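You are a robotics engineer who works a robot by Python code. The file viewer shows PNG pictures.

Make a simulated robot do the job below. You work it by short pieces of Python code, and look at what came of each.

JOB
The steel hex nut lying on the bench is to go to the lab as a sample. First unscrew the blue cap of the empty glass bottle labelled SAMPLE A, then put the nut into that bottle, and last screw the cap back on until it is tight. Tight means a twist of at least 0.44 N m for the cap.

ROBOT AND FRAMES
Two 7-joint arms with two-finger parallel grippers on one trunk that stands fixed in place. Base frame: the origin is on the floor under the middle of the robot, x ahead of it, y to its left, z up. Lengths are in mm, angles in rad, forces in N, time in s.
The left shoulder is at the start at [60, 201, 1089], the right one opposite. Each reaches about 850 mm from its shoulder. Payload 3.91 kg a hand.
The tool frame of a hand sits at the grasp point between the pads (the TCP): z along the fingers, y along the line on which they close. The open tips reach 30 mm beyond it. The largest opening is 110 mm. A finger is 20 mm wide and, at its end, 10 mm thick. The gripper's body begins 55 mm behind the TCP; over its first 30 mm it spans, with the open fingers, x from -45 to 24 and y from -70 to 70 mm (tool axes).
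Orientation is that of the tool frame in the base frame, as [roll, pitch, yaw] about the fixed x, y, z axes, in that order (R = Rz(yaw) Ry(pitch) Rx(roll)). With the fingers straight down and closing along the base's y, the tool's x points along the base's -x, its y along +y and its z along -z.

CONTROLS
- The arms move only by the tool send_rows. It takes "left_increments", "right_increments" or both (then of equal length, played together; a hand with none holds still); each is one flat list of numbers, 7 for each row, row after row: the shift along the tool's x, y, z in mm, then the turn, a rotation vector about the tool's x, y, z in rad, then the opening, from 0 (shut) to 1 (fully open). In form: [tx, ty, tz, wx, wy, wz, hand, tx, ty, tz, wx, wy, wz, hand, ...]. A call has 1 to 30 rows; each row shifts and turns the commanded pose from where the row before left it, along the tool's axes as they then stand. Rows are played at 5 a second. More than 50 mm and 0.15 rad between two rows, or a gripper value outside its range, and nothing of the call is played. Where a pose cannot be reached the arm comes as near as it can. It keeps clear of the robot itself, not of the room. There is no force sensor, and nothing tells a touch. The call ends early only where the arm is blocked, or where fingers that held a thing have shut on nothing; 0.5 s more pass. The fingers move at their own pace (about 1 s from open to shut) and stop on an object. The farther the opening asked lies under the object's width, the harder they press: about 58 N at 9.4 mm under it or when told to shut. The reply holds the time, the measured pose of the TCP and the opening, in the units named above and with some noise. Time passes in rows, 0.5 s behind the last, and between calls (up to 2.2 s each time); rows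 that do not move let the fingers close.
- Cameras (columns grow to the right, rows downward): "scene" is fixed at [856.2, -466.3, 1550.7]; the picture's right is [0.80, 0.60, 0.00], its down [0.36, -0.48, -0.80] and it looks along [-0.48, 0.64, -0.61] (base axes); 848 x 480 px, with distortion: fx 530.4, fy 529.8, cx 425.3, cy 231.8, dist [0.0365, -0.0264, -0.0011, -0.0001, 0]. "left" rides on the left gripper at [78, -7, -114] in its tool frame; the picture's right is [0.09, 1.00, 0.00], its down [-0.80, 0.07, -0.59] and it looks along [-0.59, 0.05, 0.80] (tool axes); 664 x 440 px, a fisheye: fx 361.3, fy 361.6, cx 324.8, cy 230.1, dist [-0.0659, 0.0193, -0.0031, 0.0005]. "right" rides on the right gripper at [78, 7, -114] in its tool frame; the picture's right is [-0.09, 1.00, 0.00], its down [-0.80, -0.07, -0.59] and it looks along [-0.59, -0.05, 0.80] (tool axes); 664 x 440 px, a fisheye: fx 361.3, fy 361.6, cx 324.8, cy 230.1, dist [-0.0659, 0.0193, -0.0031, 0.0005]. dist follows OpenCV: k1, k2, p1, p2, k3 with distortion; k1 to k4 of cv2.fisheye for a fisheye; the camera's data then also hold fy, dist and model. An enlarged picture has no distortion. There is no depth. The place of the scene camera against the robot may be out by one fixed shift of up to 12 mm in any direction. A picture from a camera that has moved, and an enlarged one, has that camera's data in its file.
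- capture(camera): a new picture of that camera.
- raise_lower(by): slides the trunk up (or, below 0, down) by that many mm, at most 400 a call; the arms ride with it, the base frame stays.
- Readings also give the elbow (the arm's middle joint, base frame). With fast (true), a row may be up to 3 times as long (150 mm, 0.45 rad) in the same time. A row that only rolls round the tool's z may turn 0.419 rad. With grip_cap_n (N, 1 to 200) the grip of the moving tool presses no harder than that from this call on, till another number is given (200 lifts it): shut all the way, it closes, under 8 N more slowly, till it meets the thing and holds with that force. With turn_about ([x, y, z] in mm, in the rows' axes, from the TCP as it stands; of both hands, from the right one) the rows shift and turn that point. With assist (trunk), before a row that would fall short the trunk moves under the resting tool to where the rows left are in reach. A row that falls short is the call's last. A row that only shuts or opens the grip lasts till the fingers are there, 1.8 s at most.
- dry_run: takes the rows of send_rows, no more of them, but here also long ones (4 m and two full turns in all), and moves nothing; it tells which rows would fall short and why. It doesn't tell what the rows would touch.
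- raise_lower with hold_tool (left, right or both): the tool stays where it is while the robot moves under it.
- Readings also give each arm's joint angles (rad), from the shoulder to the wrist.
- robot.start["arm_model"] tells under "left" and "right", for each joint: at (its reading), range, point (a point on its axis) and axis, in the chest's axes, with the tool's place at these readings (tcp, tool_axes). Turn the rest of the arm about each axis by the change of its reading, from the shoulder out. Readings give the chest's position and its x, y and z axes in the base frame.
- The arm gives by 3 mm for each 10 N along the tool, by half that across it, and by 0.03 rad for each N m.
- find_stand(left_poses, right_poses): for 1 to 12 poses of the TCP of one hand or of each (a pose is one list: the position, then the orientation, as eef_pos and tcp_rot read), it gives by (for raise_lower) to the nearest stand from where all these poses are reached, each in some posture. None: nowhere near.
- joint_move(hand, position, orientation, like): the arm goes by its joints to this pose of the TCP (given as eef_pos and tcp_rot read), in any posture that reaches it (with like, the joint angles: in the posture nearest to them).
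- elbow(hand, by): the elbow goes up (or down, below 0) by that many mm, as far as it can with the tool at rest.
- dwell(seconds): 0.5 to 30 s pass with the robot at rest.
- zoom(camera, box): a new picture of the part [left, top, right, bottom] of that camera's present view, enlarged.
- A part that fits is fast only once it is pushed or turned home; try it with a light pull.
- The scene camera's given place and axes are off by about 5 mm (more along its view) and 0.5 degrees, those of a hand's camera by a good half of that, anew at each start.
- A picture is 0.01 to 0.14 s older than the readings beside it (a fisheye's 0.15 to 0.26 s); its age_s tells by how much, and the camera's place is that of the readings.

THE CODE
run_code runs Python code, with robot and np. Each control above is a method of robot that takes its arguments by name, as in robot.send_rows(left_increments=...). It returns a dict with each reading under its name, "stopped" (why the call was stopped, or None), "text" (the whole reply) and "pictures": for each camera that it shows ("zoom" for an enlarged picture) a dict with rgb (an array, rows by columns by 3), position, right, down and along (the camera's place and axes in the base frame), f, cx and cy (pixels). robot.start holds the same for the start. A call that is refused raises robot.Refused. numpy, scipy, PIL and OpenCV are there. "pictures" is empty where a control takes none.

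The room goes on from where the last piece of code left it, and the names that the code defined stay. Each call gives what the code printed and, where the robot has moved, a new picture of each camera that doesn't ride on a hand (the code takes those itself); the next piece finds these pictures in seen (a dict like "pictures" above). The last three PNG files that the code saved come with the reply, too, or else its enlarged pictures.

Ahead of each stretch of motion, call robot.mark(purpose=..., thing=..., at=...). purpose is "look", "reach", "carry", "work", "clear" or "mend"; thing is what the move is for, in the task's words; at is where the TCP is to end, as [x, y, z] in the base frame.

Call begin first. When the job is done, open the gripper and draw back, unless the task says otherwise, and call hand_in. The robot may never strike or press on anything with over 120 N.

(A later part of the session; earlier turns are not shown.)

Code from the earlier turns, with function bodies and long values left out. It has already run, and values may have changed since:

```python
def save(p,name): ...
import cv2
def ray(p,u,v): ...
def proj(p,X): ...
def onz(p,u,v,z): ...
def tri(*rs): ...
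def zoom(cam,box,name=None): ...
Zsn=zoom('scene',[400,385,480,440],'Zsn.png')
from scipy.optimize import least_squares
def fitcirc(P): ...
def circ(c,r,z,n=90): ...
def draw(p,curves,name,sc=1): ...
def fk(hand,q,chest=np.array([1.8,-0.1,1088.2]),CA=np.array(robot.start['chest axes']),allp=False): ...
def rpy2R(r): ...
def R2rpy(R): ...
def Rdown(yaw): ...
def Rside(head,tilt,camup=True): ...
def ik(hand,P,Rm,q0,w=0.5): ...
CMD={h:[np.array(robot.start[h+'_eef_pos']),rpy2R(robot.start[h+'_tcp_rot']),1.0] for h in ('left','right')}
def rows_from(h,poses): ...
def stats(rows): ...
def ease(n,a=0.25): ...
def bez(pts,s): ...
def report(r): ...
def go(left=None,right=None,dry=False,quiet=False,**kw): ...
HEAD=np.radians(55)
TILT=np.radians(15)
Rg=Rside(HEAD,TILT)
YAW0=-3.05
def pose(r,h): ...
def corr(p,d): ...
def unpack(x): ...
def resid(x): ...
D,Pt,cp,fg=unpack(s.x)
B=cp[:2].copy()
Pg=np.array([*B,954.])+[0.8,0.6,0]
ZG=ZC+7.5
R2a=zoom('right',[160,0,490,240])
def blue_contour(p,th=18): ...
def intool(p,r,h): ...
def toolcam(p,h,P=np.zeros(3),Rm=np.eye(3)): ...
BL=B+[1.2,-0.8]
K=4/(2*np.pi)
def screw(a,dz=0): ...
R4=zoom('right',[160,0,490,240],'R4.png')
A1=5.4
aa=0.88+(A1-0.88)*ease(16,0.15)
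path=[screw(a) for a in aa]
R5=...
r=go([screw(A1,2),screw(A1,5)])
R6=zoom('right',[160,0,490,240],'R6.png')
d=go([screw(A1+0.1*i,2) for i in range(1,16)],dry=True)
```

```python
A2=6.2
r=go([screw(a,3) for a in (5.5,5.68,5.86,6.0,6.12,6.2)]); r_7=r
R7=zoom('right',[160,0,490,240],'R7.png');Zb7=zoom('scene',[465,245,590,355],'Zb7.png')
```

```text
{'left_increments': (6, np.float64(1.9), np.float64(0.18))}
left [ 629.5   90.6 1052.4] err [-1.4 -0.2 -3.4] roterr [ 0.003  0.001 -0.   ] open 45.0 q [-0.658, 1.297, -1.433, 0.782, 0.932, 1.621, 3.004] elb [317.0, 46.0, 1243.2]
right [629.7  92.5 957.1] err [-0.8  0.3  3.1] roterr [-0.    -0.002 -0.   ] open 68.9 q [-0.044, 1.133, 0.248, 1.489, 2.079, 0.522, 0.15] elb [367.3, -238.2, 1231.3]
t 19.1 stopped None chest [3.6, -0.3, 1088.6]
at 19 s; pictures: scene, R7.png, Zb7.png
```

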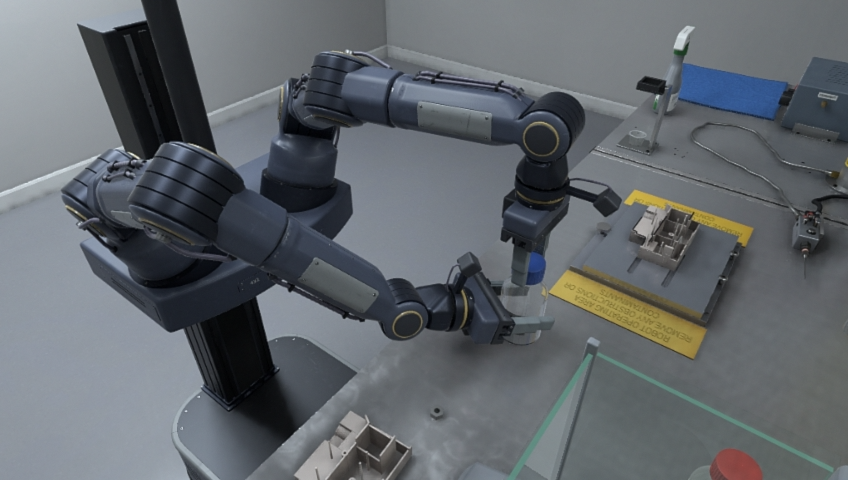

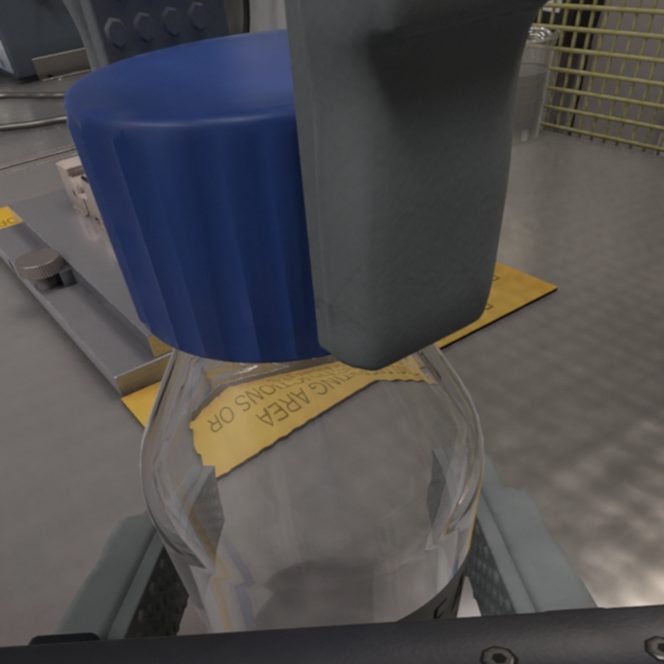

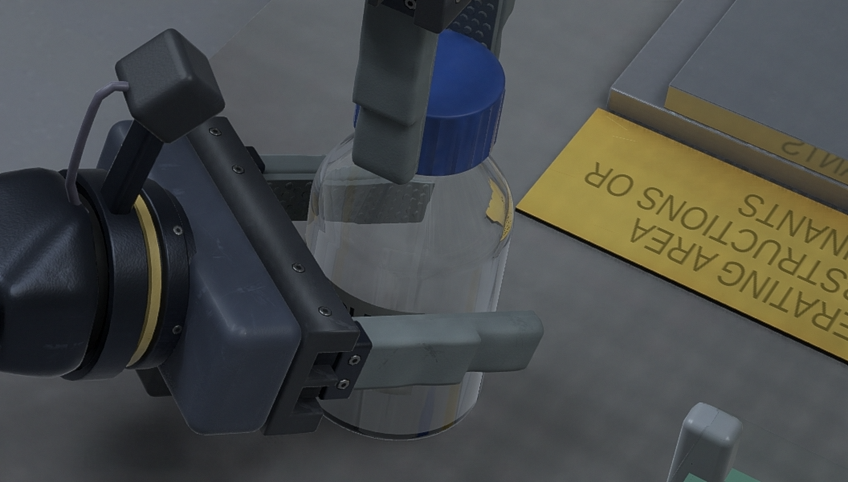

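```python
R7b=zoom('right',[160,0,490,240])
for nm,p_ in (('a0',R2a),('0.88',R4),('5.4',R5),('5.4pull',R6),('6.2',R7),('6.2b',R7b)):
    im=cv2.GaussianBlur(p_['rgb'],(0,0),1).astype(int);m=(im[...,2]-im[...,0])>22
    print(nm,[(x,)+(tuple(int(v) for v in np.where(m[:420,x])[0][[0,-1]]) if m[:420,x].any() else ()) for x in (200,250,280,288,300,330,400)])
```

```text
a0 [(200, 78, 380), (250, 69, 387), (280, 66, 387), (288, 65, 386), (300, 64, 384), (330, 63, 379), (400, 68, 137)]
0.88 [(200, 74, 376), (250, 66, 383), (280, 62, 383), (288, 61, 383), (300, 60, 381), (330, 58, 376), (400, 62, 346)]
5.4 [(200,), (250,), (280, 36, 106), (288, 35, 127), (300, 34, 251), (330, 32, 356), (400, 35, 328)]
5.4pull [(200,), (250,), (280,), (288,), (300, 33, 127), (330, 30, 355), (400, 34, 310)]
6.2 [(200, 39, 355), (250, 33, 361), (280, 30, 360), (288, 41, 359), (300, 174, 357), (330,), (400,)]
6.2b [(200, 39, 355), (250, 34, 361), (280, 30, 360), (288, 40, 359), (300, 175, 357), (330,), (400,)]
at 19 s; pictures: 055_zoom.png
```

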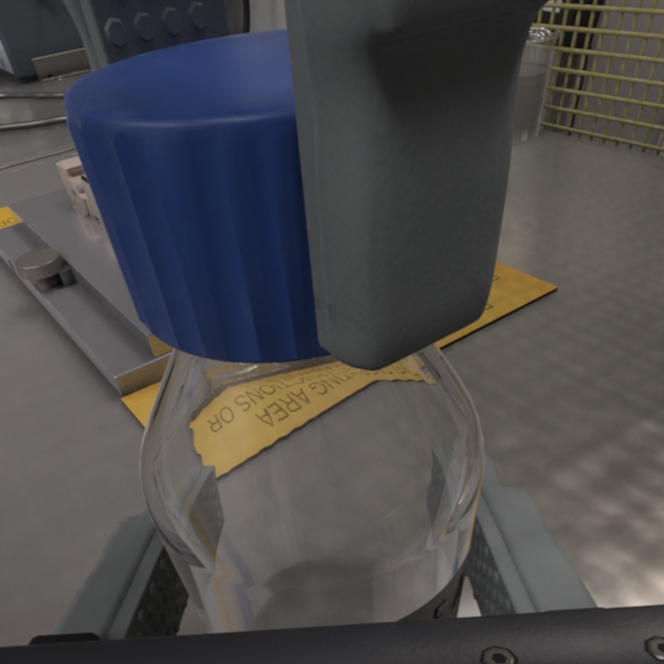

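```python
OFF=0.0   # cap angle minus wrist angle
def scr(a,dz=0,g=0.0,w=None): return (np.array([*BL,ZG+K*a+dz]),Rdown(YAW0+(a-OFF if w is None else w)),g)
W1=1.8
path=[scr(A2,-0.3),scr(A2,-0.3,0.56)]+[scr(A2,-0.3,0.56,w=A2+(W1-A2)*t) for t in ease(13,0.15)]+[scr(A2,-0.3,0.5,w=W1),scr(A2,-0.3,0.0,w=W1)]
robot.mark(purpose='work',thing='blue cap',at=[float(x) for x in path[-1][0]])
r=go(path); r_8=r
OFF=A2-W1
L8=zoom('left',[200,110,450,300],'L8.png')
r=go([scr(6.2+1.9*t,min(3,8*t)) for t in ease(8,0.2)]); r_9=r
R9=zoom('right',[160,0,490,240],'R9.png');Zb9=zoom('scene',[465,245,590,355],'Zb9.png')
```

```text
{'left_increments': (17, np.float64(3.3), np.float64(0.398))}
left [ 629.9   90.6 1049.9] err [-1.  -0.2 -2.6] roterr [ 0.002  0.007 -0.004] open 45.4 q [-0.55, 1.098, -0.808, 0.777, 0.351, 1.477, -1.201] elb [316.5, 107.2, 1288.0]
right [630.5  91.6 956.1] err [ 0.  -0.6  2.1] roterr [ 0.    -0.003 -0.002] open 68.9 q [-0.045, 1.134, 0.246, 1.489, 2.084, 0.524, 0.147] elb [364.4, -237.8, 1229.2]
t 24.1 stopped None chest [3.3, -0.2, 1088.0]
{'left_increments': (8, np.float64(1.4), np.float64(0.297))}
left [ 629.6   90.6 1056.2] err [-1.3 -0.2 -0.8] roterr [0.002 0.002 0.003] open 45.4 q [-0.62, 1.182, -1.115, 0.771, 0.63, 1.538, 0.604] elb [314.9, 76.7, 1272.5]
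right [630.9  91.4 956.1] err [ 0.4 -0.8  2.1] roterr [ 0.    -0.003 -0.002] open 68.7 q [-0.045, 1.134, 0.246, 1.487, 2.082, 0.524, 0.147] elb [364.4, -237.8, 1229.2]
t 26.2 stopped None chest [3.3, -0.3, 1088.2]
at 26 s; pictures: scene, L8.png, R9.png, Zb9.png
```

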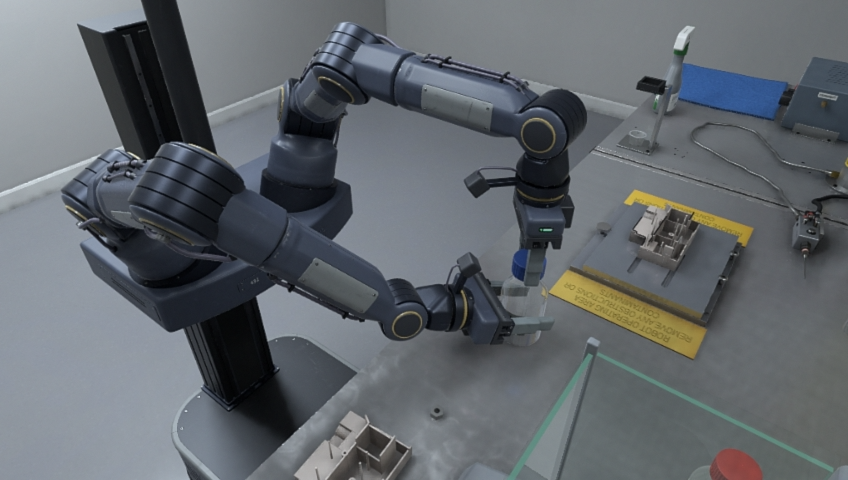

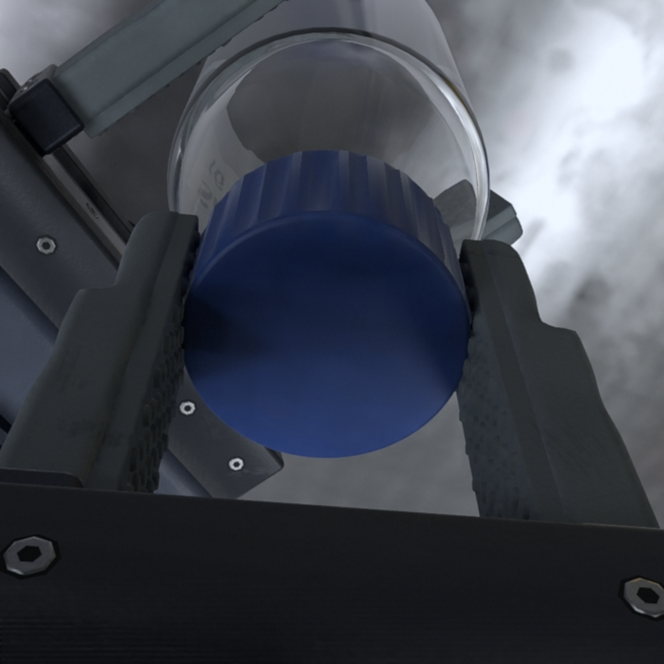

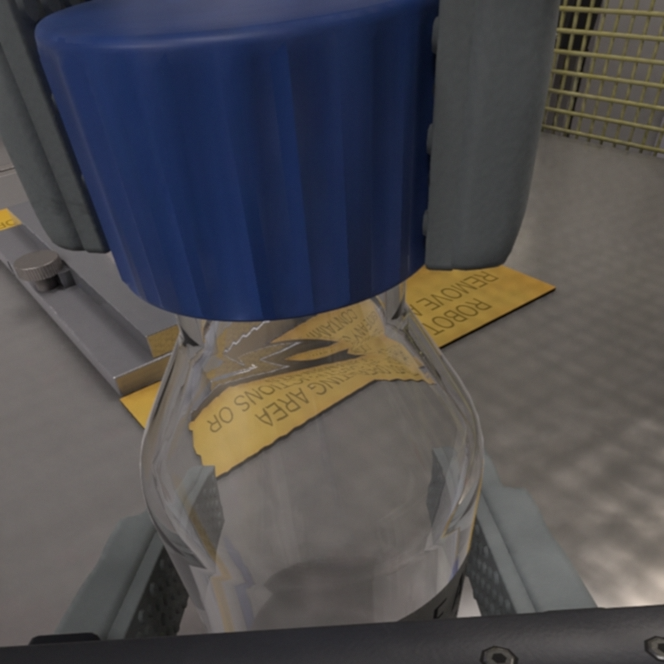

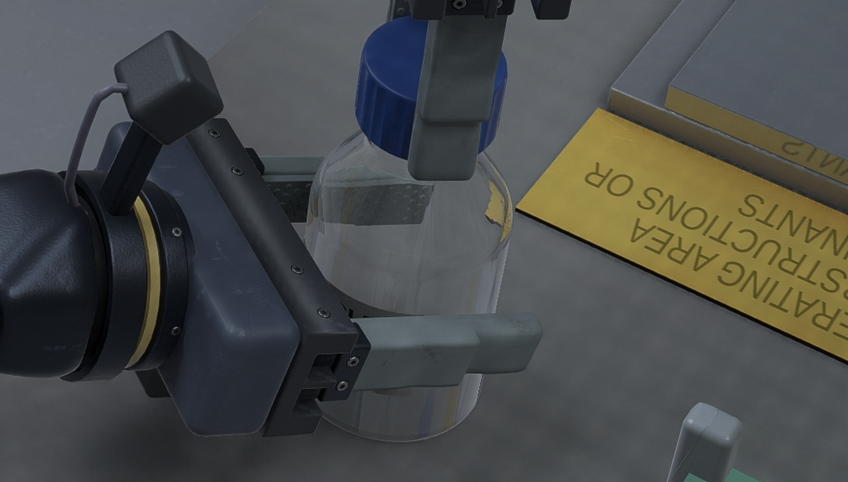

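```python
P0=CMD['left'][0].copy(); w0=8.1-OFF
PARK=np.array([595,285,1105.]); WP=4.7
path=[(P0+[0,0,dz],Rdown(YAW0+w0),0.0) for dz in (3,10,20,31)]
P1_=P0+[0,0,31]
path+=[(bez([P1_,P1_+[0,0,35],PARK+[10,-70,0],PARK],t),Rdown(YAW0+w0+(WP-w0)*t),0.0) for t in (0.12,0.25,0.38,0.51,0.64,0.76,0.87,0.95,1.0)]
robot.mark(purpose='carry',thing='blue cap',at=[float(x) for x in PARK])
r=go(path); r_10=r
R10=zoom('right',[160,0,490,240],'R10.png');Zb10=zoom('scene',[465,245,590,355],'Zb10.png');L10=zoom('left',[200,110,450,300],'L10.png')
```

```text
{'left_increments': (13, np.float64(33.2), np.float64(0.13))}
left [ 592.5  285.1 1103.9] err [-2.5  0.1 -1.1] roterr [ 0.002  0.003 -0.003] open 45.4 q [-0.476, 0.993, -1.333, 0.941, 0.653, 1.578, 1.178] elb [312.4, 144.0, 1307.4]
right [630.7  91.9 956.1] err [ 0.2 -0.3  2.1] roterr [ 0.    -0.003 -0.001] open 68.6 q [-0.044, 1.134, 0.248, 1.487, 2.082, 0.524, 0.147] elb [364.4, -237.8, 1229.2]
t 29.2 stopped None chest [3.2, 0.2, 1088.2]
at 29 s; pictures: scene, R10.png, Zb10.png, L10.png
```

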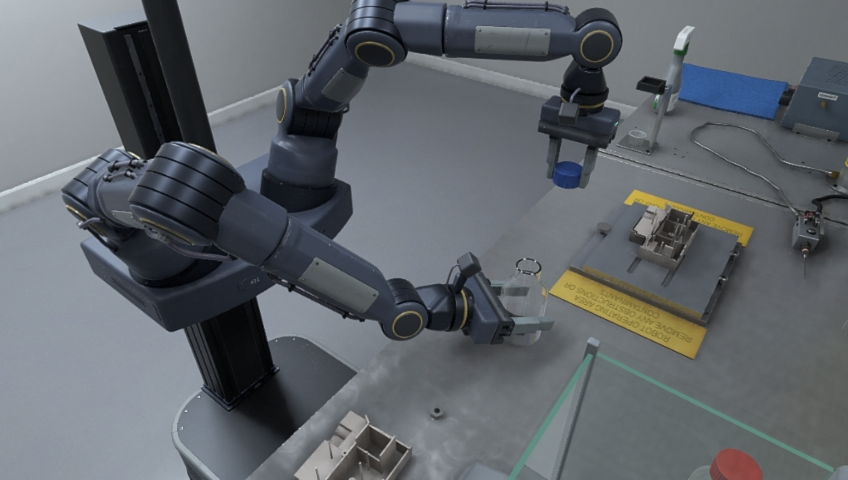

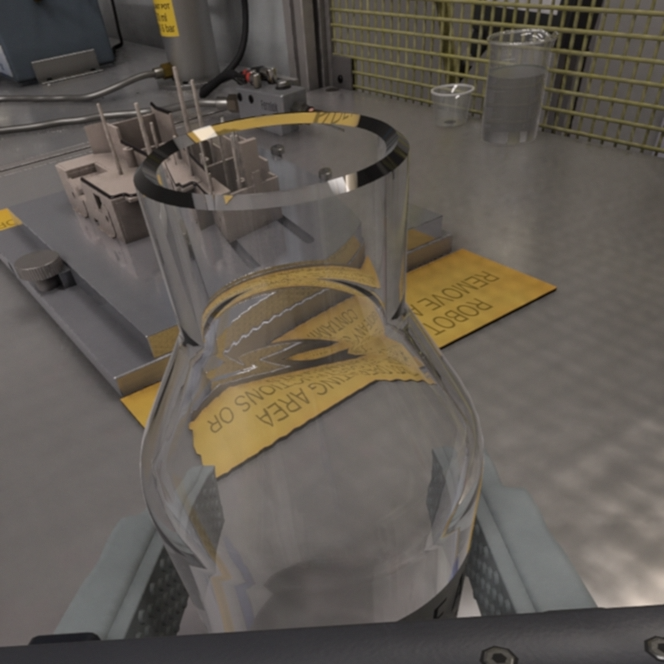

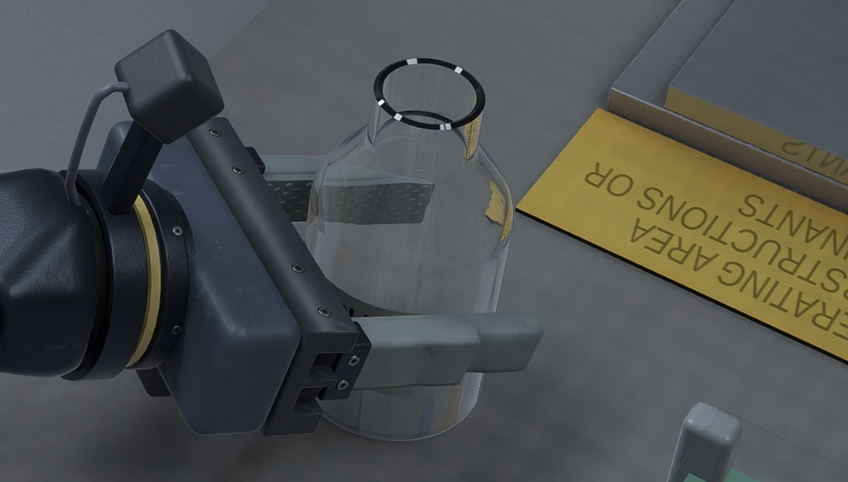

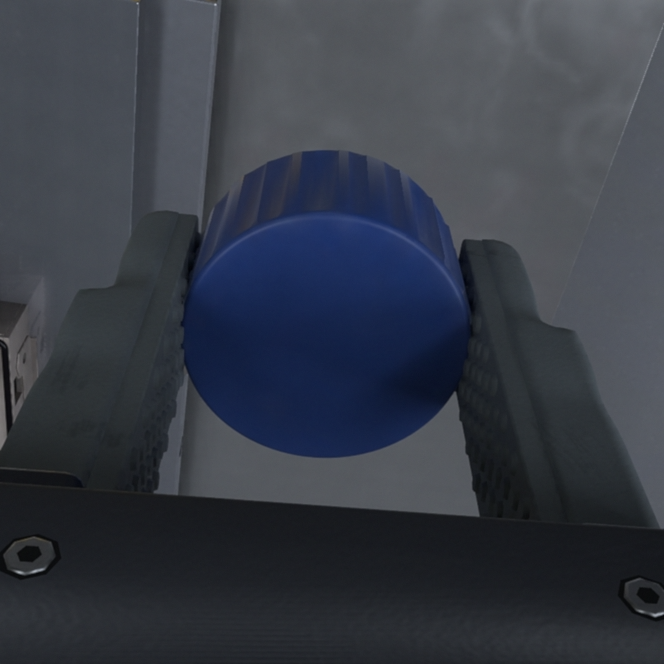

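```python
pS=corr(Zb10,D[0])
outer=[(373,88),(385,67),(405,59),(425,58),(455,65),(478,81),(486,101),(476,120),(455,128),(435,129),(405,122),(382,106)]
inner=[(383,90),(393,71),(422,64),(452,70),(477,100),(465,119),(437,124),(405,116)]
for z in (1035,1037,1039): print(z,fitcirc([onz(pS,*uv,z) for uv in outer]),fitcirc([onz(pS,*uv,z) for uv in inner]))
NUT=Pt[0].copy(); HN=np.radians(59.5)
Rn=Rside(HN,np.pi/2)
Pab=np.array([NUT[0],NUT[1],972.])
back=-Rg[:,2]
path=[(Pg+back*d_,Rg,0.9) for d_ in (6,20,40,62)]
Q=Pg+back*62
N=12
for i in range(1,N+1):
    t=1-(1-i/N)**1.6; u=ease(N,0.22)[i-1]
    path.append((bez([Q,Q+back*70,Pab+[-25,10,45],Pab],t),Rside(HEAD+(HN-HEAD)*u,TILT+(np.pi/2-TILT)*u),0.9-(0.9-0.36)*np.clip((i-2)/7,0,1)))
for p_,R_,g in path: print(p_.round(0),round(g,2),np.linalg.norm((p_+R_@[0,0,30])[:2]-B).round(0),(p_+R_@[90,0,-114]).round(0))
d=go(None,path,dry=True)
if 'every row' in d['text']:
    robot.mark(purpose='reach',thing='steel hex nut',at=[float(x) for x in Pab])
    r=go(None,[(Pg,Rg,0.9)]+path); r_11=r
    R11=zoom('right',[220,90,430,260],'R11.png');Zs11=zoom('scene',[370,330,500,440],'Zs11.png');Zb11=zoom('scene',[465,245,590,355],'Zb11.png')
```

```text
1035 (array([629.13 ,  92.598,  18.442]), np.float64(0.5110350488397266)) (array([629.399,  92.375,  15.532]), np.float64(0.44476262473171957))
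1037 (array([630.055,  90.369,  18.369]), np.float64(0.5090156182609604)) (array([630.323,  90.147,  15.47 ]), np.float64(0.4430050794060172))
1039 (array([630.98 ,  88.14 ,  18.296]), np.float64(0.5069961876439137)) (array([631.247,  87.919,  15.409]), np.float64(0.441247534069813))
[627.  87. 956.] 0.9 24.0 [ 577.   16. 1072.]
[619.  76. 959.] 0.9 11.0 [ 570.    5. 1076.]
[608.  61. 964.] 0.9 9.0 [ 559.  -11. 1081.]
[596.  43. 970.] 0.9 30.0 [ 546.  -28. 1086.]
[584.  20. 977.] 0.9 56.0 [ 537.  -49. 1096.]
[579.  -4. 984.] 0.9 80.0 [ 537.  -65. 1109.]
[578. -27. 990.] 0.82 103.0 [ 546.  -74. 1124.]
[581. -47. 994.] 0.75 124.0 [ 559.  -79. 1134.]
[585. -66. 996.] 0.67 143.0 [ 575.  -81. 1140.]
[590. -80. 995.] 0.59 159.0 [ 591.  -79. 1141.]
[596. -92. 993.] 0.51 173.0 [ 608.  -73. 1137.]
[ 601. -101.  989.] 0.44 184.0 [ 624.  -65. 1128.]
[ 606. -106.  984.] 0.36 193.0 [ 638.  -54. 1116.]
[ 610. -110.  979.] 0.36 200.0 [ 650.  -43. 1102.]
[ 613. -112.  974.] 0.36 203.0 [ 657.  -37. 1091.]
[ 615. -112.  972.] 0.36 205.0 [ 660.  -35. 1086.]
{'right_increments': (16, np.float64(26.9), np.float64(0.14))}
every row is in reach
{'right_increments': (17, np.float64(26.9), np.float64(0.14))}
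left [ 592.3  285.5 1104.1] err [-2.7  0.5 -0.9] roterr [ 0.001  0.002 -0.004] open 45.4 q [-0.478, 0.991, -1.333, 0.941, 0.653, 1.578, 1.175] elb [312.4, 144.0, 1307.4]
right [ 614.6 -113.3  973.6] err [-0.1 -0.9  1.6] roterr [-0.001 -0.006 -0.004] open 39.2 q [-0.531, 1.082, -0.728, 1.042, 0.298, 1.201, 2.112] elb [313.7, -114.6, 1290.7]
t 33.5 stopped None chest [3.4, 0.3, 1088.2]
at 33 s; pictures: scene, R11.png, Zs11.png, Zb11.png
```

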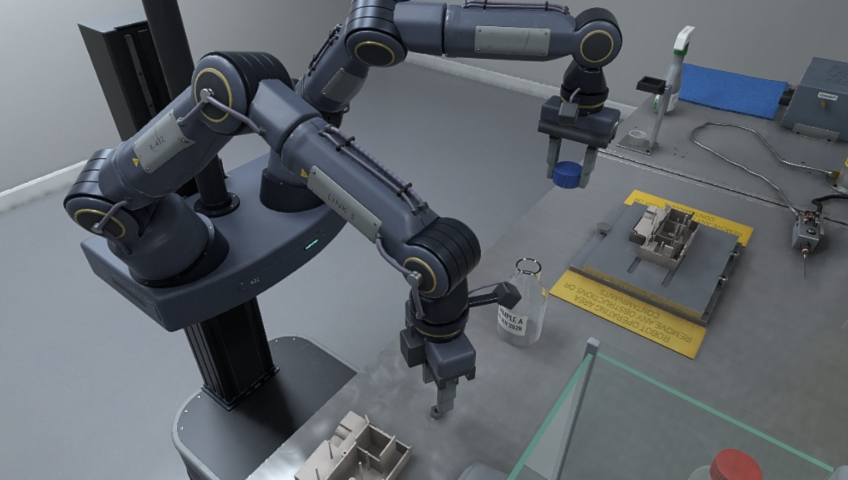

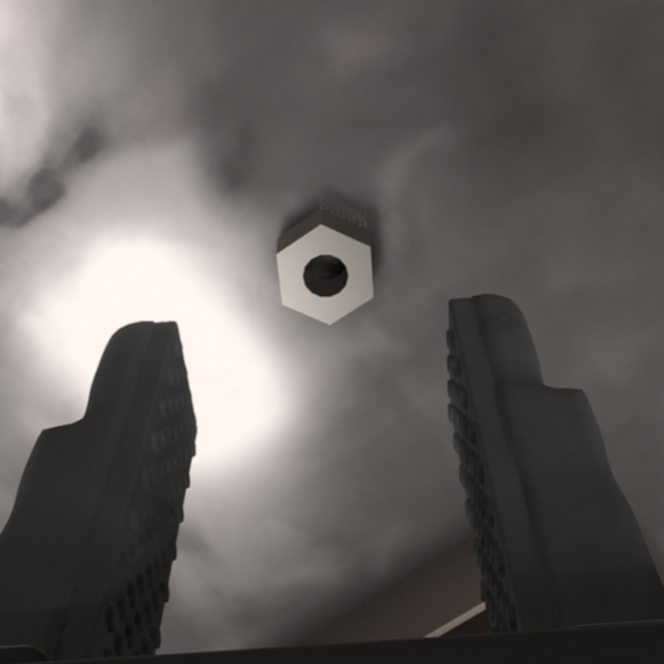

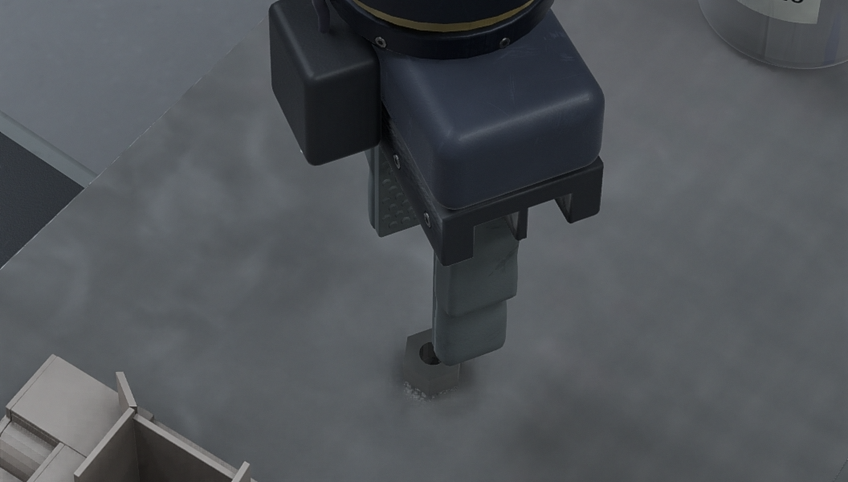

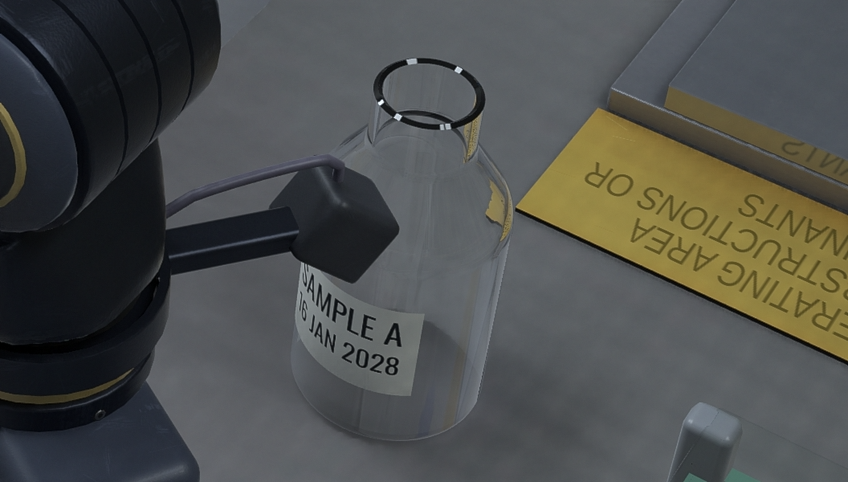

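```python
PR,RR=pose(r_11,'right')
p=toolcam(R11,'right',PR,RR)
X,e=tri(ray(p,325.5,275.5),ray(corr(Zsn,D[0]),397,224));print(X,e,RR.T@(X-PR))
vs=[(321,224),(371,246),(373,298),(330,325),(282,304),(276,252)]
for z in (906,908,910):
    V=np.array([onz(p,*uv,z) for uv in vs]);print(z,V.mean(0),np.linalg.norm(V-V.mean(0),axis=1).mean()*np.sqrt(3),np.degrees(np.arctan2(*(V[0]-V[3])[[1,0]])))
V=np.array([onz(corr(Zsn,D[0]),*uv,908.3) for uv in [(404,171),(455,204),(449,258),(389,279),(339,245),(346,191)]]);print('AF scene',np.linalg.norm(V-V.mean(0),axis=1).mean()*np.sqrt(3))
for h in (7,8,9): print(h,proj(corr(Zsn,D[0]),V[3]-[0,0,h]))
pt=toolcam(R11,'right')
for uv in [(177,322),(196,415),(449,299)]:
    o,d_=ray(pt,*uv);print(o+d_*(30.3-o[2])/d_[2])
print(proj(corr(Zs11,D[0]),[PR+RR@[-9.5,-20.3,30.3],PR+RR@[-9.5,20.3,30.3]]))
```

```text
[ 616.095 -113.904  909.93 ] [np.float64(0.13409767473599185), np.float64(0.13409767473575418)] [ 0.118  1.238 63.678]
906 [ 615.245 -115.289  906.   ] 17.232042291573077 59.00748031961709
908 [ 615.742 -114.579  908.   ] 17.03919228100753 59.00748031961717
910 [ 616.239 -113.868  910.   ] 16.84634227044203 59.00748031961728
AF scene 17.02135294966195
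7 [[388.327 305.947]]
8 [[388.228 309.74 ]]
9 [[388.13  313.526]]
[  9.278 -20.193  30.3  ]
[ -6.99  -19.979  30.3  ]
[ 9.464 20.439 30.3  ]
[[378.004 242.508]
 [429.845 347.965]]
at 33 s; pictures: none, as the robot has not moved
```

```python
Pn=CMD['right'][0]+[1.1,-1.2,-41.0]
robot.mark(purpose='reach',thing='steel hex nut',at=[float(x) for x in Pn])
P0=CMD['right'][0].copy()
r=go(None,[(P0+(Pn-P0)*t,Rn,0.36-0.06*t) for t in ease(5,0.35)]+[(Pn,Rn,0.25),(Pn,Rn,0.0)]); r_12=r
R12=zoom('right',[220,90,430,260],'R12.png');Zs12=zoom('scene',[390,370,490,450],'Zs12.png')
```

```text
{'right_increments': (7, np.float64(12.6), np.float64(0.0))}
left [ 592.4  285.5 1104. ] err [-2.6  0.5 -1. ] roterr [ 0.003  0.002 -0.004] open 45.4 q [-0.478, 0.991, -1.333, 0.941, 0.653, 1.578, 1.176] elb [312.4, 144.0, 1307.4]
right [ 616.  -113.4  931.6] err [0.2 0.2 0.6] roterr [-0.004 -0.004 -0.002] open 17.7 q [-0.501, 1.141, -0.707, 1.059, 0.312, 1.126, 2.101] elb [332.0, -111.2, 1270.9]
t 35.8 stopped None chest [3.1, 0.2, 1089.5]
at 36 s; pictures: scene, R12.png, Zs12.png
```

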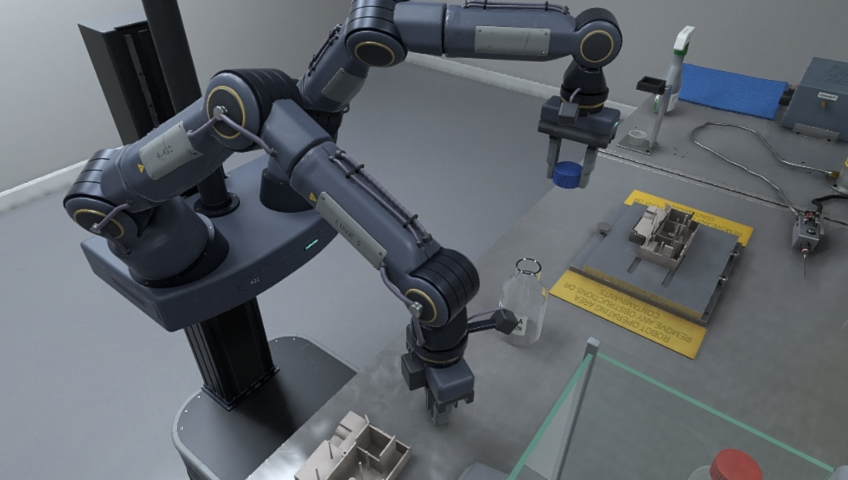

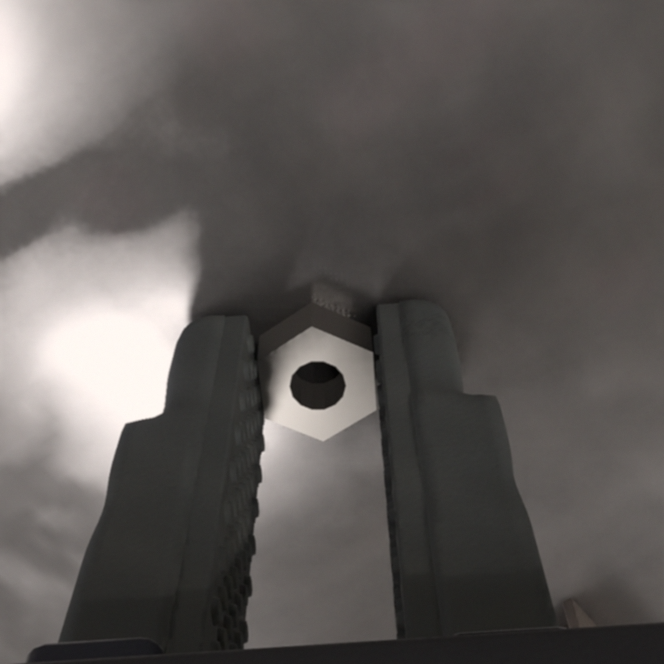

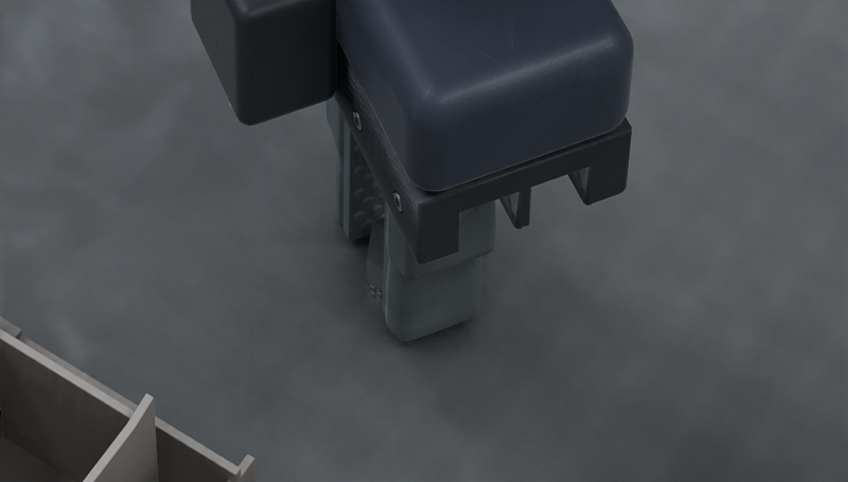

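```python
NT=np.array([0,0,27.5]); T2=np.radians(72)
Rm_=Rside(HN,T2)
M=np.array([B[0],B[1],1036.])
Pm=M+[0,0,20]-Rm_@NT
N=13
path=[(bez([Pn,Pn+[0,0,150],Pm+[-10,-80,35],Pm],t),Rside(HN,np.pi/2+(T2-np.pi/2)*t),0.0) for t in ease(N,0.3)]
for p_,R_,g in path: print((p_+R_@NT).round(0),(p_+R_@[90,0,-100]).round(0))
d=go(None,path,dry=True)
if 'every row' in d['text']:
    robot.mark(purpose='carry',thing='steel hex nut',at=[float(x) for x in Pm])
    r=go(None,path); r_13=r
    R13=zoom('right',[220,90,430,260],'R13.png');Zb13=zoom('scene',[485,220,575,295],'Zb13.png')
```

```text
[ 616. -113.  910.] [ 661.  -36. 1038.]
[ 616. -112.  928.] [ 661.  -36. 1057.]
[ 616. -107.  955.] [ 659.  -34. 1086.]
[617. -96. 988.] [ 658.  -26. 1122.]
[ 617.  -77. 1018.] [ 656.  -12. 1154.]
[ 618.  -54. 1040.] [ 655.    8. 1179.]
[ 620.  -27. 1056.] [ 653.   30. 1197.]
[ 621.    2. 1065.] [ 653.   55. 1208.]
[ 623.   32. 1068.] [ 652.   81. 1213.]
[ 626.   59. 1065.] [ 652.  104. 1213.]
[ 628.   77. 1061.] [ 653.  119. 1209.]
[ 629.   88. 1057.] [ 653.  128. 1206.]
[ 630.   92. 1056.] [ 653.  131. 1205.]
{'right_increments': (13, np.float64(34.6), np.float64(0.035))}
every row is in reach
{'right_increments': (13, np.float64(34.6), np.float64(0.035))}
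left [ 592.9  285.3 1102.3] err [-2.1  0.3 -2.7] roterr [ 0.001  0.002 -0.004] open 45.4 q [-0.478, 0.991, -1.333, 0.941, 0.653, 1.578, 1.176] elb [312.4, 144.0, 1307.4]
right [ 625.5   85.3 1083.3] err [0.1 1.  1.1] roterr [ 0.    -0.003 -0.003] open 17.7 q [-0.691, 1.11, -0.611, 0.731, 0.422, 1.276, 2.4] elb [291.1, -70.0, 1295.6]
t 39.5 stopped None chest [3.0, 0.5, 1089.5]
at 39 s; pictures: scene, R13.png, Zb13.png
```

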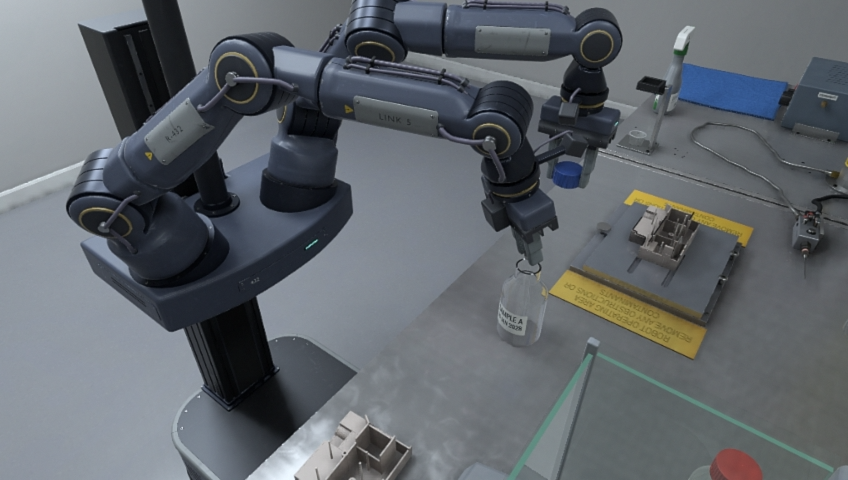

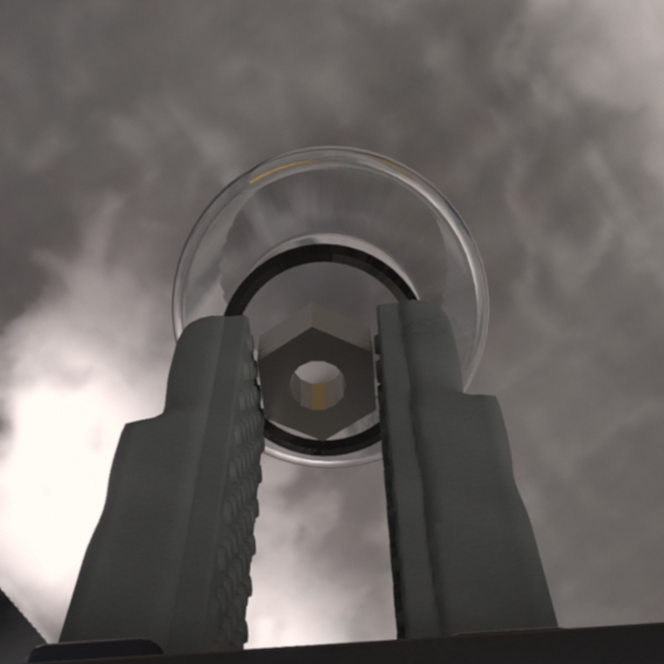

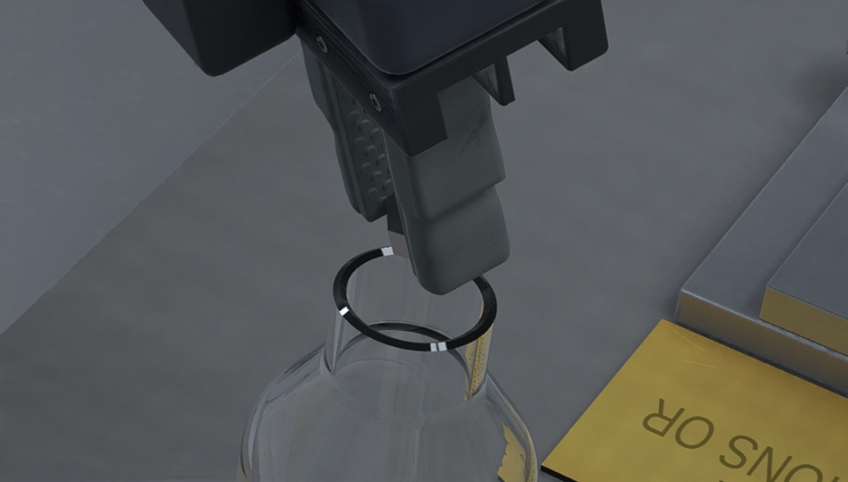

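```python
PR,RR=pose(r_13,'right');p=toolcam(R13,'right',PR,RR)
ring=[(224,315),(245,277),(280,252),(320,244),(365,252),(398,274),(416,298),(381,440),(350,452),(325,455),(295,451),(265,438)]
for z in (1034,1036,1038): print(z,fitcirc([onz(p,*uv,z) for uv in ring]))
o,d_=ray(toolcam(R13,'right'),318,385);nt=o+d_*(23.2-o[2])/d_[2];print(nt,PR+RR@(nt+[0,0,4]),PR+RR@[-9.5,0,30.3])
```

```text
1034 (array([629.933,  91.951,  18.401]), np.float64(0.14738151383469145))
1036 (array([630.173,  92.198,  18.195]), np.float64(0.14572921190557508))
1038 (array([630.413,  92.445,  17.989]), np.float64(0.1440769098240473))
[ 0.721  0.237 23.2  ] [ 630.422   93.005 1057.671] [ 625.765   85.593 1051.548]
at 39 s; pictures: none, as the robot has not moved
```

```python
Pd=Pm+[-0.3,-0.9,-13]
robot.mark(purpose='carry',thing='steel hex nut',at=[float(x) for x in Pd])
r=go(None,[(Pm+(Pd-Pm)*t,Rm_,0.0) for t in (0.35,0.8,1.0)]+[(Pd,Rm_,0.0),(Pd,Rm_,0.27)]); r_14=r
R14=zoom('right',[220,90,430,260],'R14.png');Zb14=zoom('scene',[465,245,590,355],'Zb14.png')
```

```text
{'right_increments': (5, np.float64(5.9), np.float64(0.0))}
left [ 592.9  285.4 1102.3] err [-2.1  0.4 -2.7] roterr [ 0.001  0.002 -0.004] open 45.4 q [-0.478, 0.991, -1.333, 0.941, 0.653, 1.578, 1.176] elb [312.4, 144.0, 1307.4]
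right [ 623.3   82.5 1070.6] err [-1.8 -0.9  1.4] roterr [-0.002 -0.003 -0.004] open 29.5 q [-0.691, 1.112, -0.607, 0.77, 0.424, 1.239, 2.384] elb [291.7, -71.8, 1297.0]
t 41.0 stopped None chest [3.0, 0.5, 1089.5]
at 41 s; pictures: scene, R14.png, Zb14.png
```

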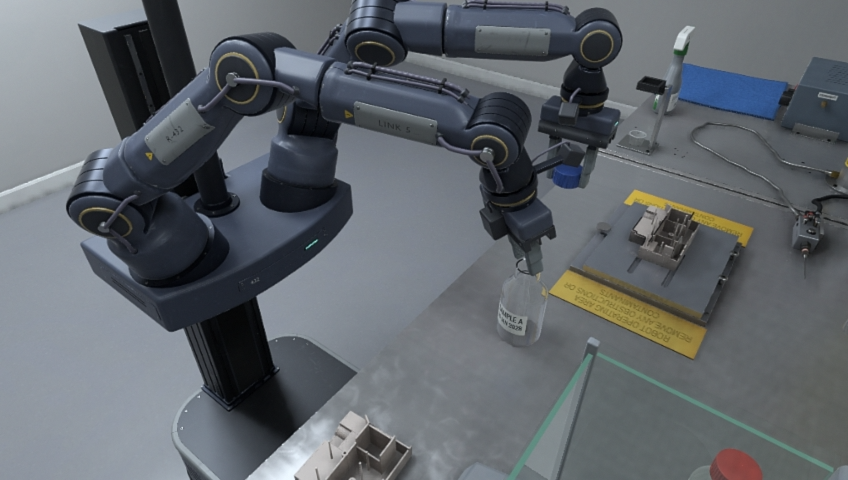

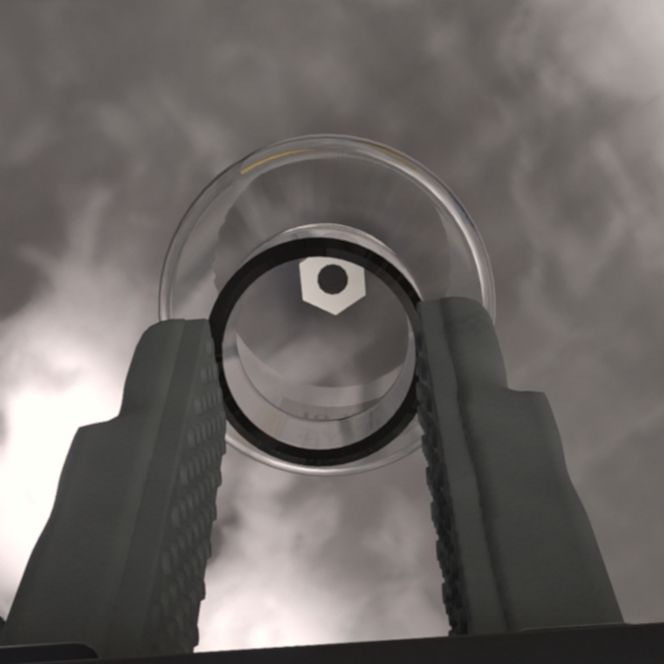

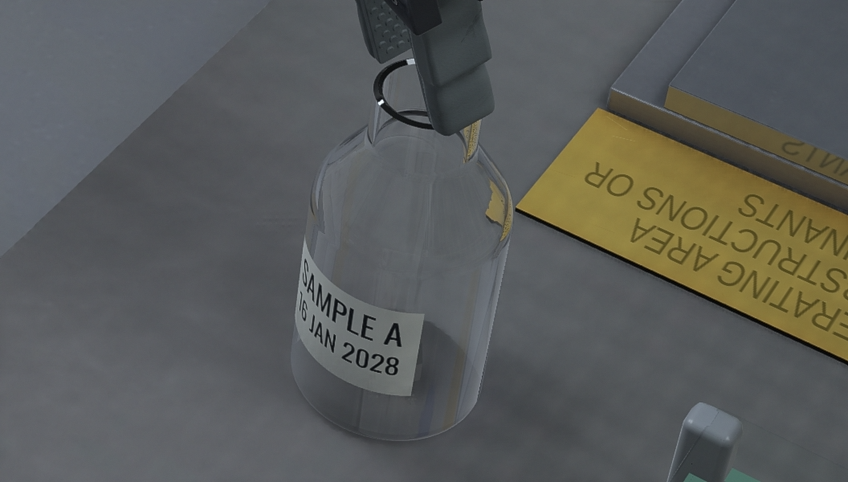

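```python
def bottle_clear(P,Rm,g):
    pts=[[x,y,z] for x in np.linspace(-45,24,8) for y in np.linspace(-70,70,15) for z in (-55,-85,-120)]
    pts+=[[x,s*(g*55+t),z] for x in (-10,10) for s in (-1,1) for t in (0,10) for z in np.linspace(-55,30,9)]
    W=P+np.array(pts)@Rm.T
    rr=np.hypot(W[:,0]-B[0],W[:,1]-B[1]); rad=np.interp(W[:,2],[988,1017],[35,19])
    return np.maximum(rr-rad,W[:,2]-1036).min()
hv=np.array([np.cos(HEAD),np.sin(HEAD),0])
N=17
tt=ease(N,0.25)
pathR=[]
for i,t in enumerate(tt):
    u=np.clip(t/0.8,0,1);u=u*u*(3-2*u)
    pathR.append((bez([Pd,Pd-45*hv+[0,0,35],Pg-120*Rg[:,2]+[0,0,10],Pg],t),Rside(HN+(HEAD-HN)*u,T2+(TILT-T2)*u),min(0.95,0.27+0.2*(i+1))))
print([ (round(bottle_clear(p_,R_,pathR[i-3][2] if i>=3 else 0.27))) for i,(p_,R_,g) in enumerate(pathR)])
WS=6.0
PA=np.array([*BL,1088.])
tl=np.r_[np.zeros(5),ease(N-5,0.2)]
pathL=[(bez([PARK,[*(BL+[0,50]),1115],PA],t),Rdown(YAW0+WP+(WS-WP)*t),0.0) for t in tl]
print([round(np.linalg.norm((a[0]+a[1]@[85,0,-120]-b[0])[:2])) for a,b in zip(pathR,pathL)])
d=go(pathL,pathR,dry=True)
```

```text
[2, 5, 7, 16, 20, 33, 39, 42, 43, 37, 28, 23, 17, 17, 17, 17, 13]
[173, 176, 182, 195, 214, 231, 237, 235, 231, 223, 211, 191, 164, 136, 113, 98, 93]
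{'left_increments': (17, np.float64(27.2), np.float64(0.135)), 'right_increments': (17, np.float64(19.1), np.float64(0.146))}
every row is in reach
at 41 s; pictures: scene
```

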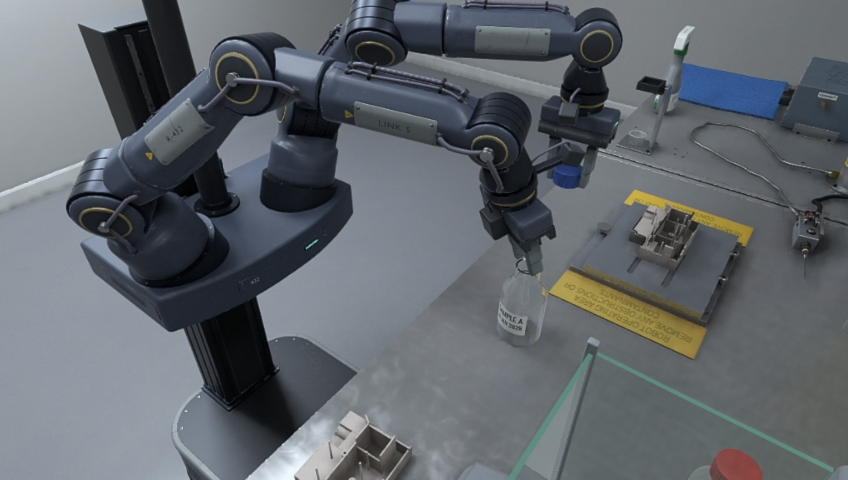

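```python
robot.mark(purpose='reach',thing='glass bottle labelled SAMPLE A',at=[float(x) for x in Pg])
r=go(pathL+[pathL[-1]]*2,pathR+[(Pg,Rg,0.68),(Pg,Rg,0.0)]); r_15=r
R15=zoom('right',[160,0,490,240],'R15.png');Zb15=zoom('scene',[485,220,575,295],'Zb15.png');L15=zoom('left',[200,110,450,300],'L15.png')
```

```text
{'left_increments': (19, np.float64(27.2), np.float64(0.135)), 'right_increments': (19, np.float64(19.1), np.float64(0.146))}
left [ 630.1   89.8 1086.6] err [-0.8 -1.  -1.4] roterr [ 0.001  0.004 -0.001] open 45.4 q [-0.635, 1.25, -1.414, 0.688, 0.894, 1.695, 2.848] elb [317.5, 57.5, 1254.3]
right [630.5  91.6 954.8] err [ 0.  -0.6  0.8] roterr [-0.001 -0.004 -0.004] open 69.1 q [0.061, 1.171, 0.407, 1.485, 2.072, 0.431, 0.031] elb [370.7, -264.5, 1205.4]
t 47.1 stopped None chest [2.6, -0.7, 1090.1]
at 47 s; pictures: scene, R15.png, Zb15.png, L15.png
```

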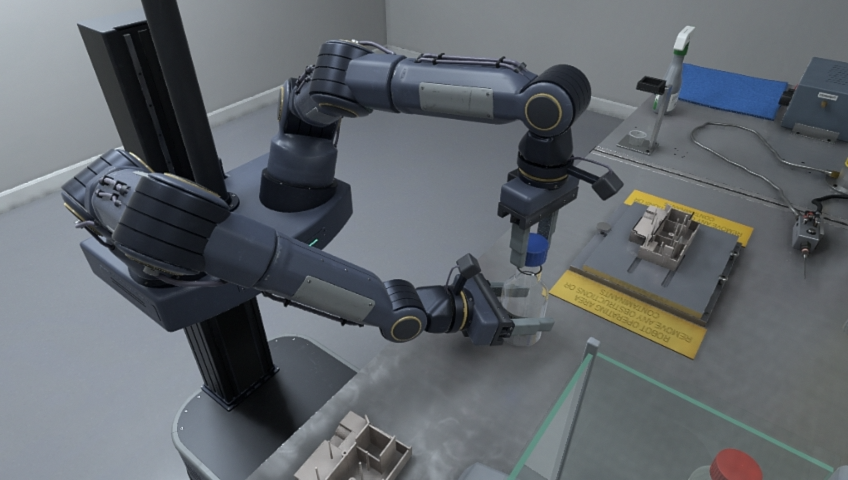

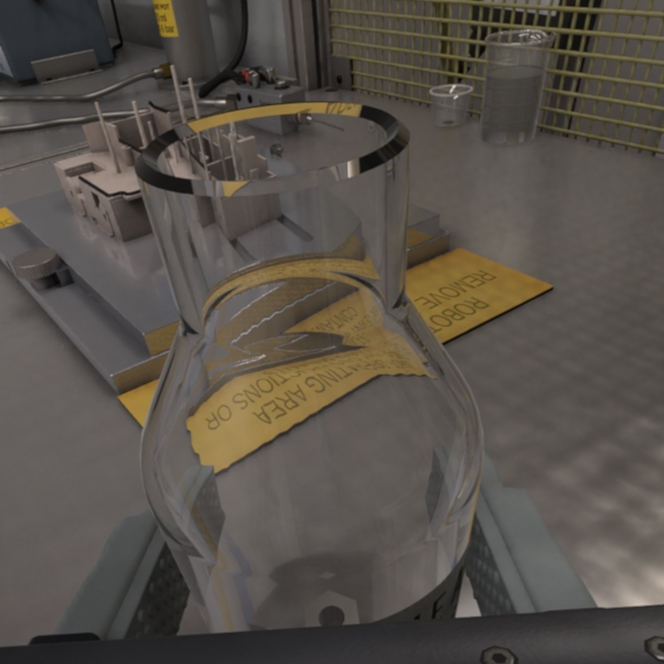

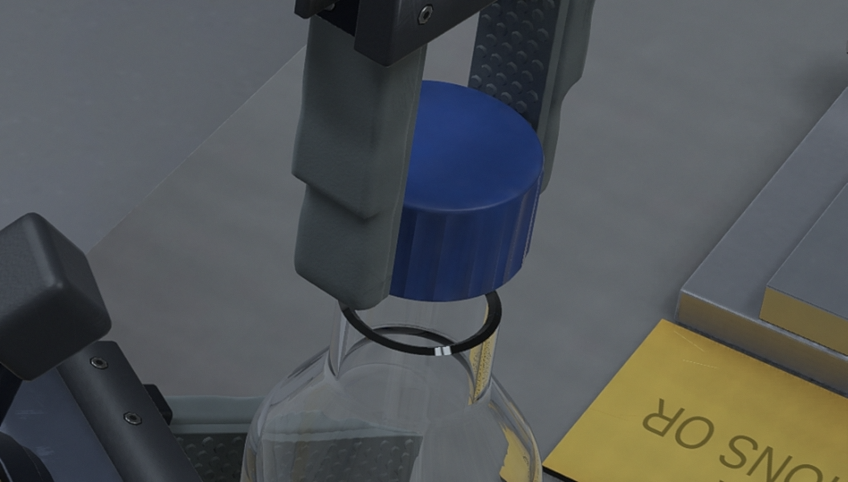

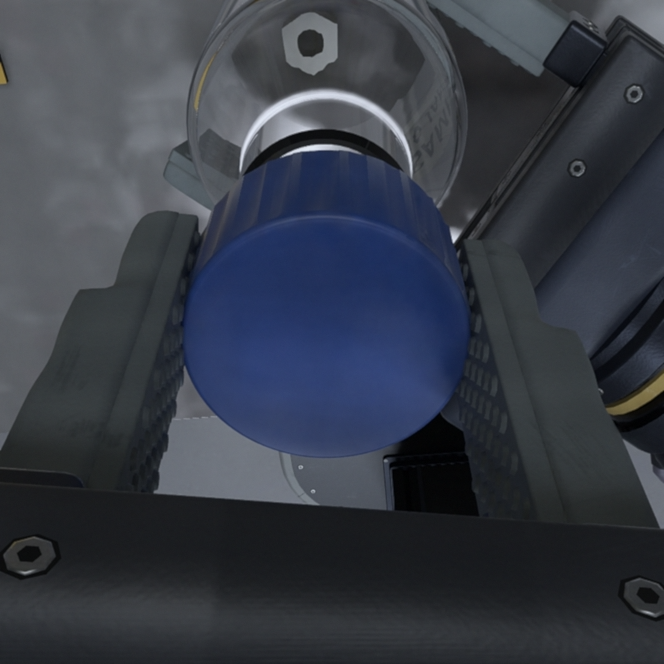

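```python
PL,RL=pose(r_15,'left');pl=toolcam(L15,'left',PL,RL);ps=corr(Zb15,D[0])
def fitc_r(P,rad):
    P=np.array(P)[:,:2]; s_=least_squares(lambda x:np.hypot(*(P-x).T)-rad,B); return s_.x,np.abs(s_.fun).max().round(2)
capL=[(184,335),(197,385),(230,425),(280,450),(328,457),(380,448),(425,422),(457,385),(469,335)]
capS=[(425,80),(460,85),(500,101),(528,125),(542,152)]
capSb=[(395,291),(420,299),(450,301),(480,296),(505,284),(520,267)]
for z in (1079,1080,1081,1082,1083):
    print(z,'L',fitcirc([onz(pl,*uv,z) for uv in capL]),'S',fitc_r([onz(ps,*uv,z) for uv in capS]+[onz(ps,*uv,z-25) for uv in capSb],23.4))
mL=[(246,171),(265,149),(295,134),(325,129),(355,133),(382,148),(400,168)]
mS=[(341,306),(352,325),(375,341),(410,353),(440,356),(470,349),(492,333),(502,310)]
for z in (1035,1036,1037):
    print(z,'L',fitc_r([onz(pl,*uv,z) for uv in mL],18.3),'S',fitc_r([onz(ps,*uv,z) for uv in mS],18.3))
```

```text
1079 L (array([628.907,  89.922,  23.05 ]), np.float64(0.23774378195708934)) S (array([628.282,  92.216]), np.float64(1.07))
1080 L (array([629.569,  89.848,  22.855]), np.float64(0.23573156369942794)) S (array([628.703,  91.003]), np.float64(1.16))
1081 L (array([630.23 ,  89.773,  22.66 ]), np.float64(0.23371934538475614)) S (array([629.123,  89.79 ]), np.float64(1.25))
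1082 L (array([630.892,  89.699,  22.464]), np.float64(0.2317071271754827)) S (array([629.542,  88.576]), np.float64(1.33))
1083 L (array([631.553,  89.624,  22.269]), np.float64(0.22969490883501464)) S (array([629.961,  87.362]), np.float64(1.42))
1035 L (array([631.249,  90.321]), np.float64(0.18)) S (array([630.703,  91.646]), np.float64(0.26))
1036 L (array([631.582,  90.274]), np.float64(0.2)) S (array([631.137,  90.572]), np.float64(0.27))
1037 L (array([631.916,  90.228]), np.float64(0.23)) S (array([631.571,  89.498]), np.float64(0.28))
at 47 s; pictures: none, as the robot has not moved
```

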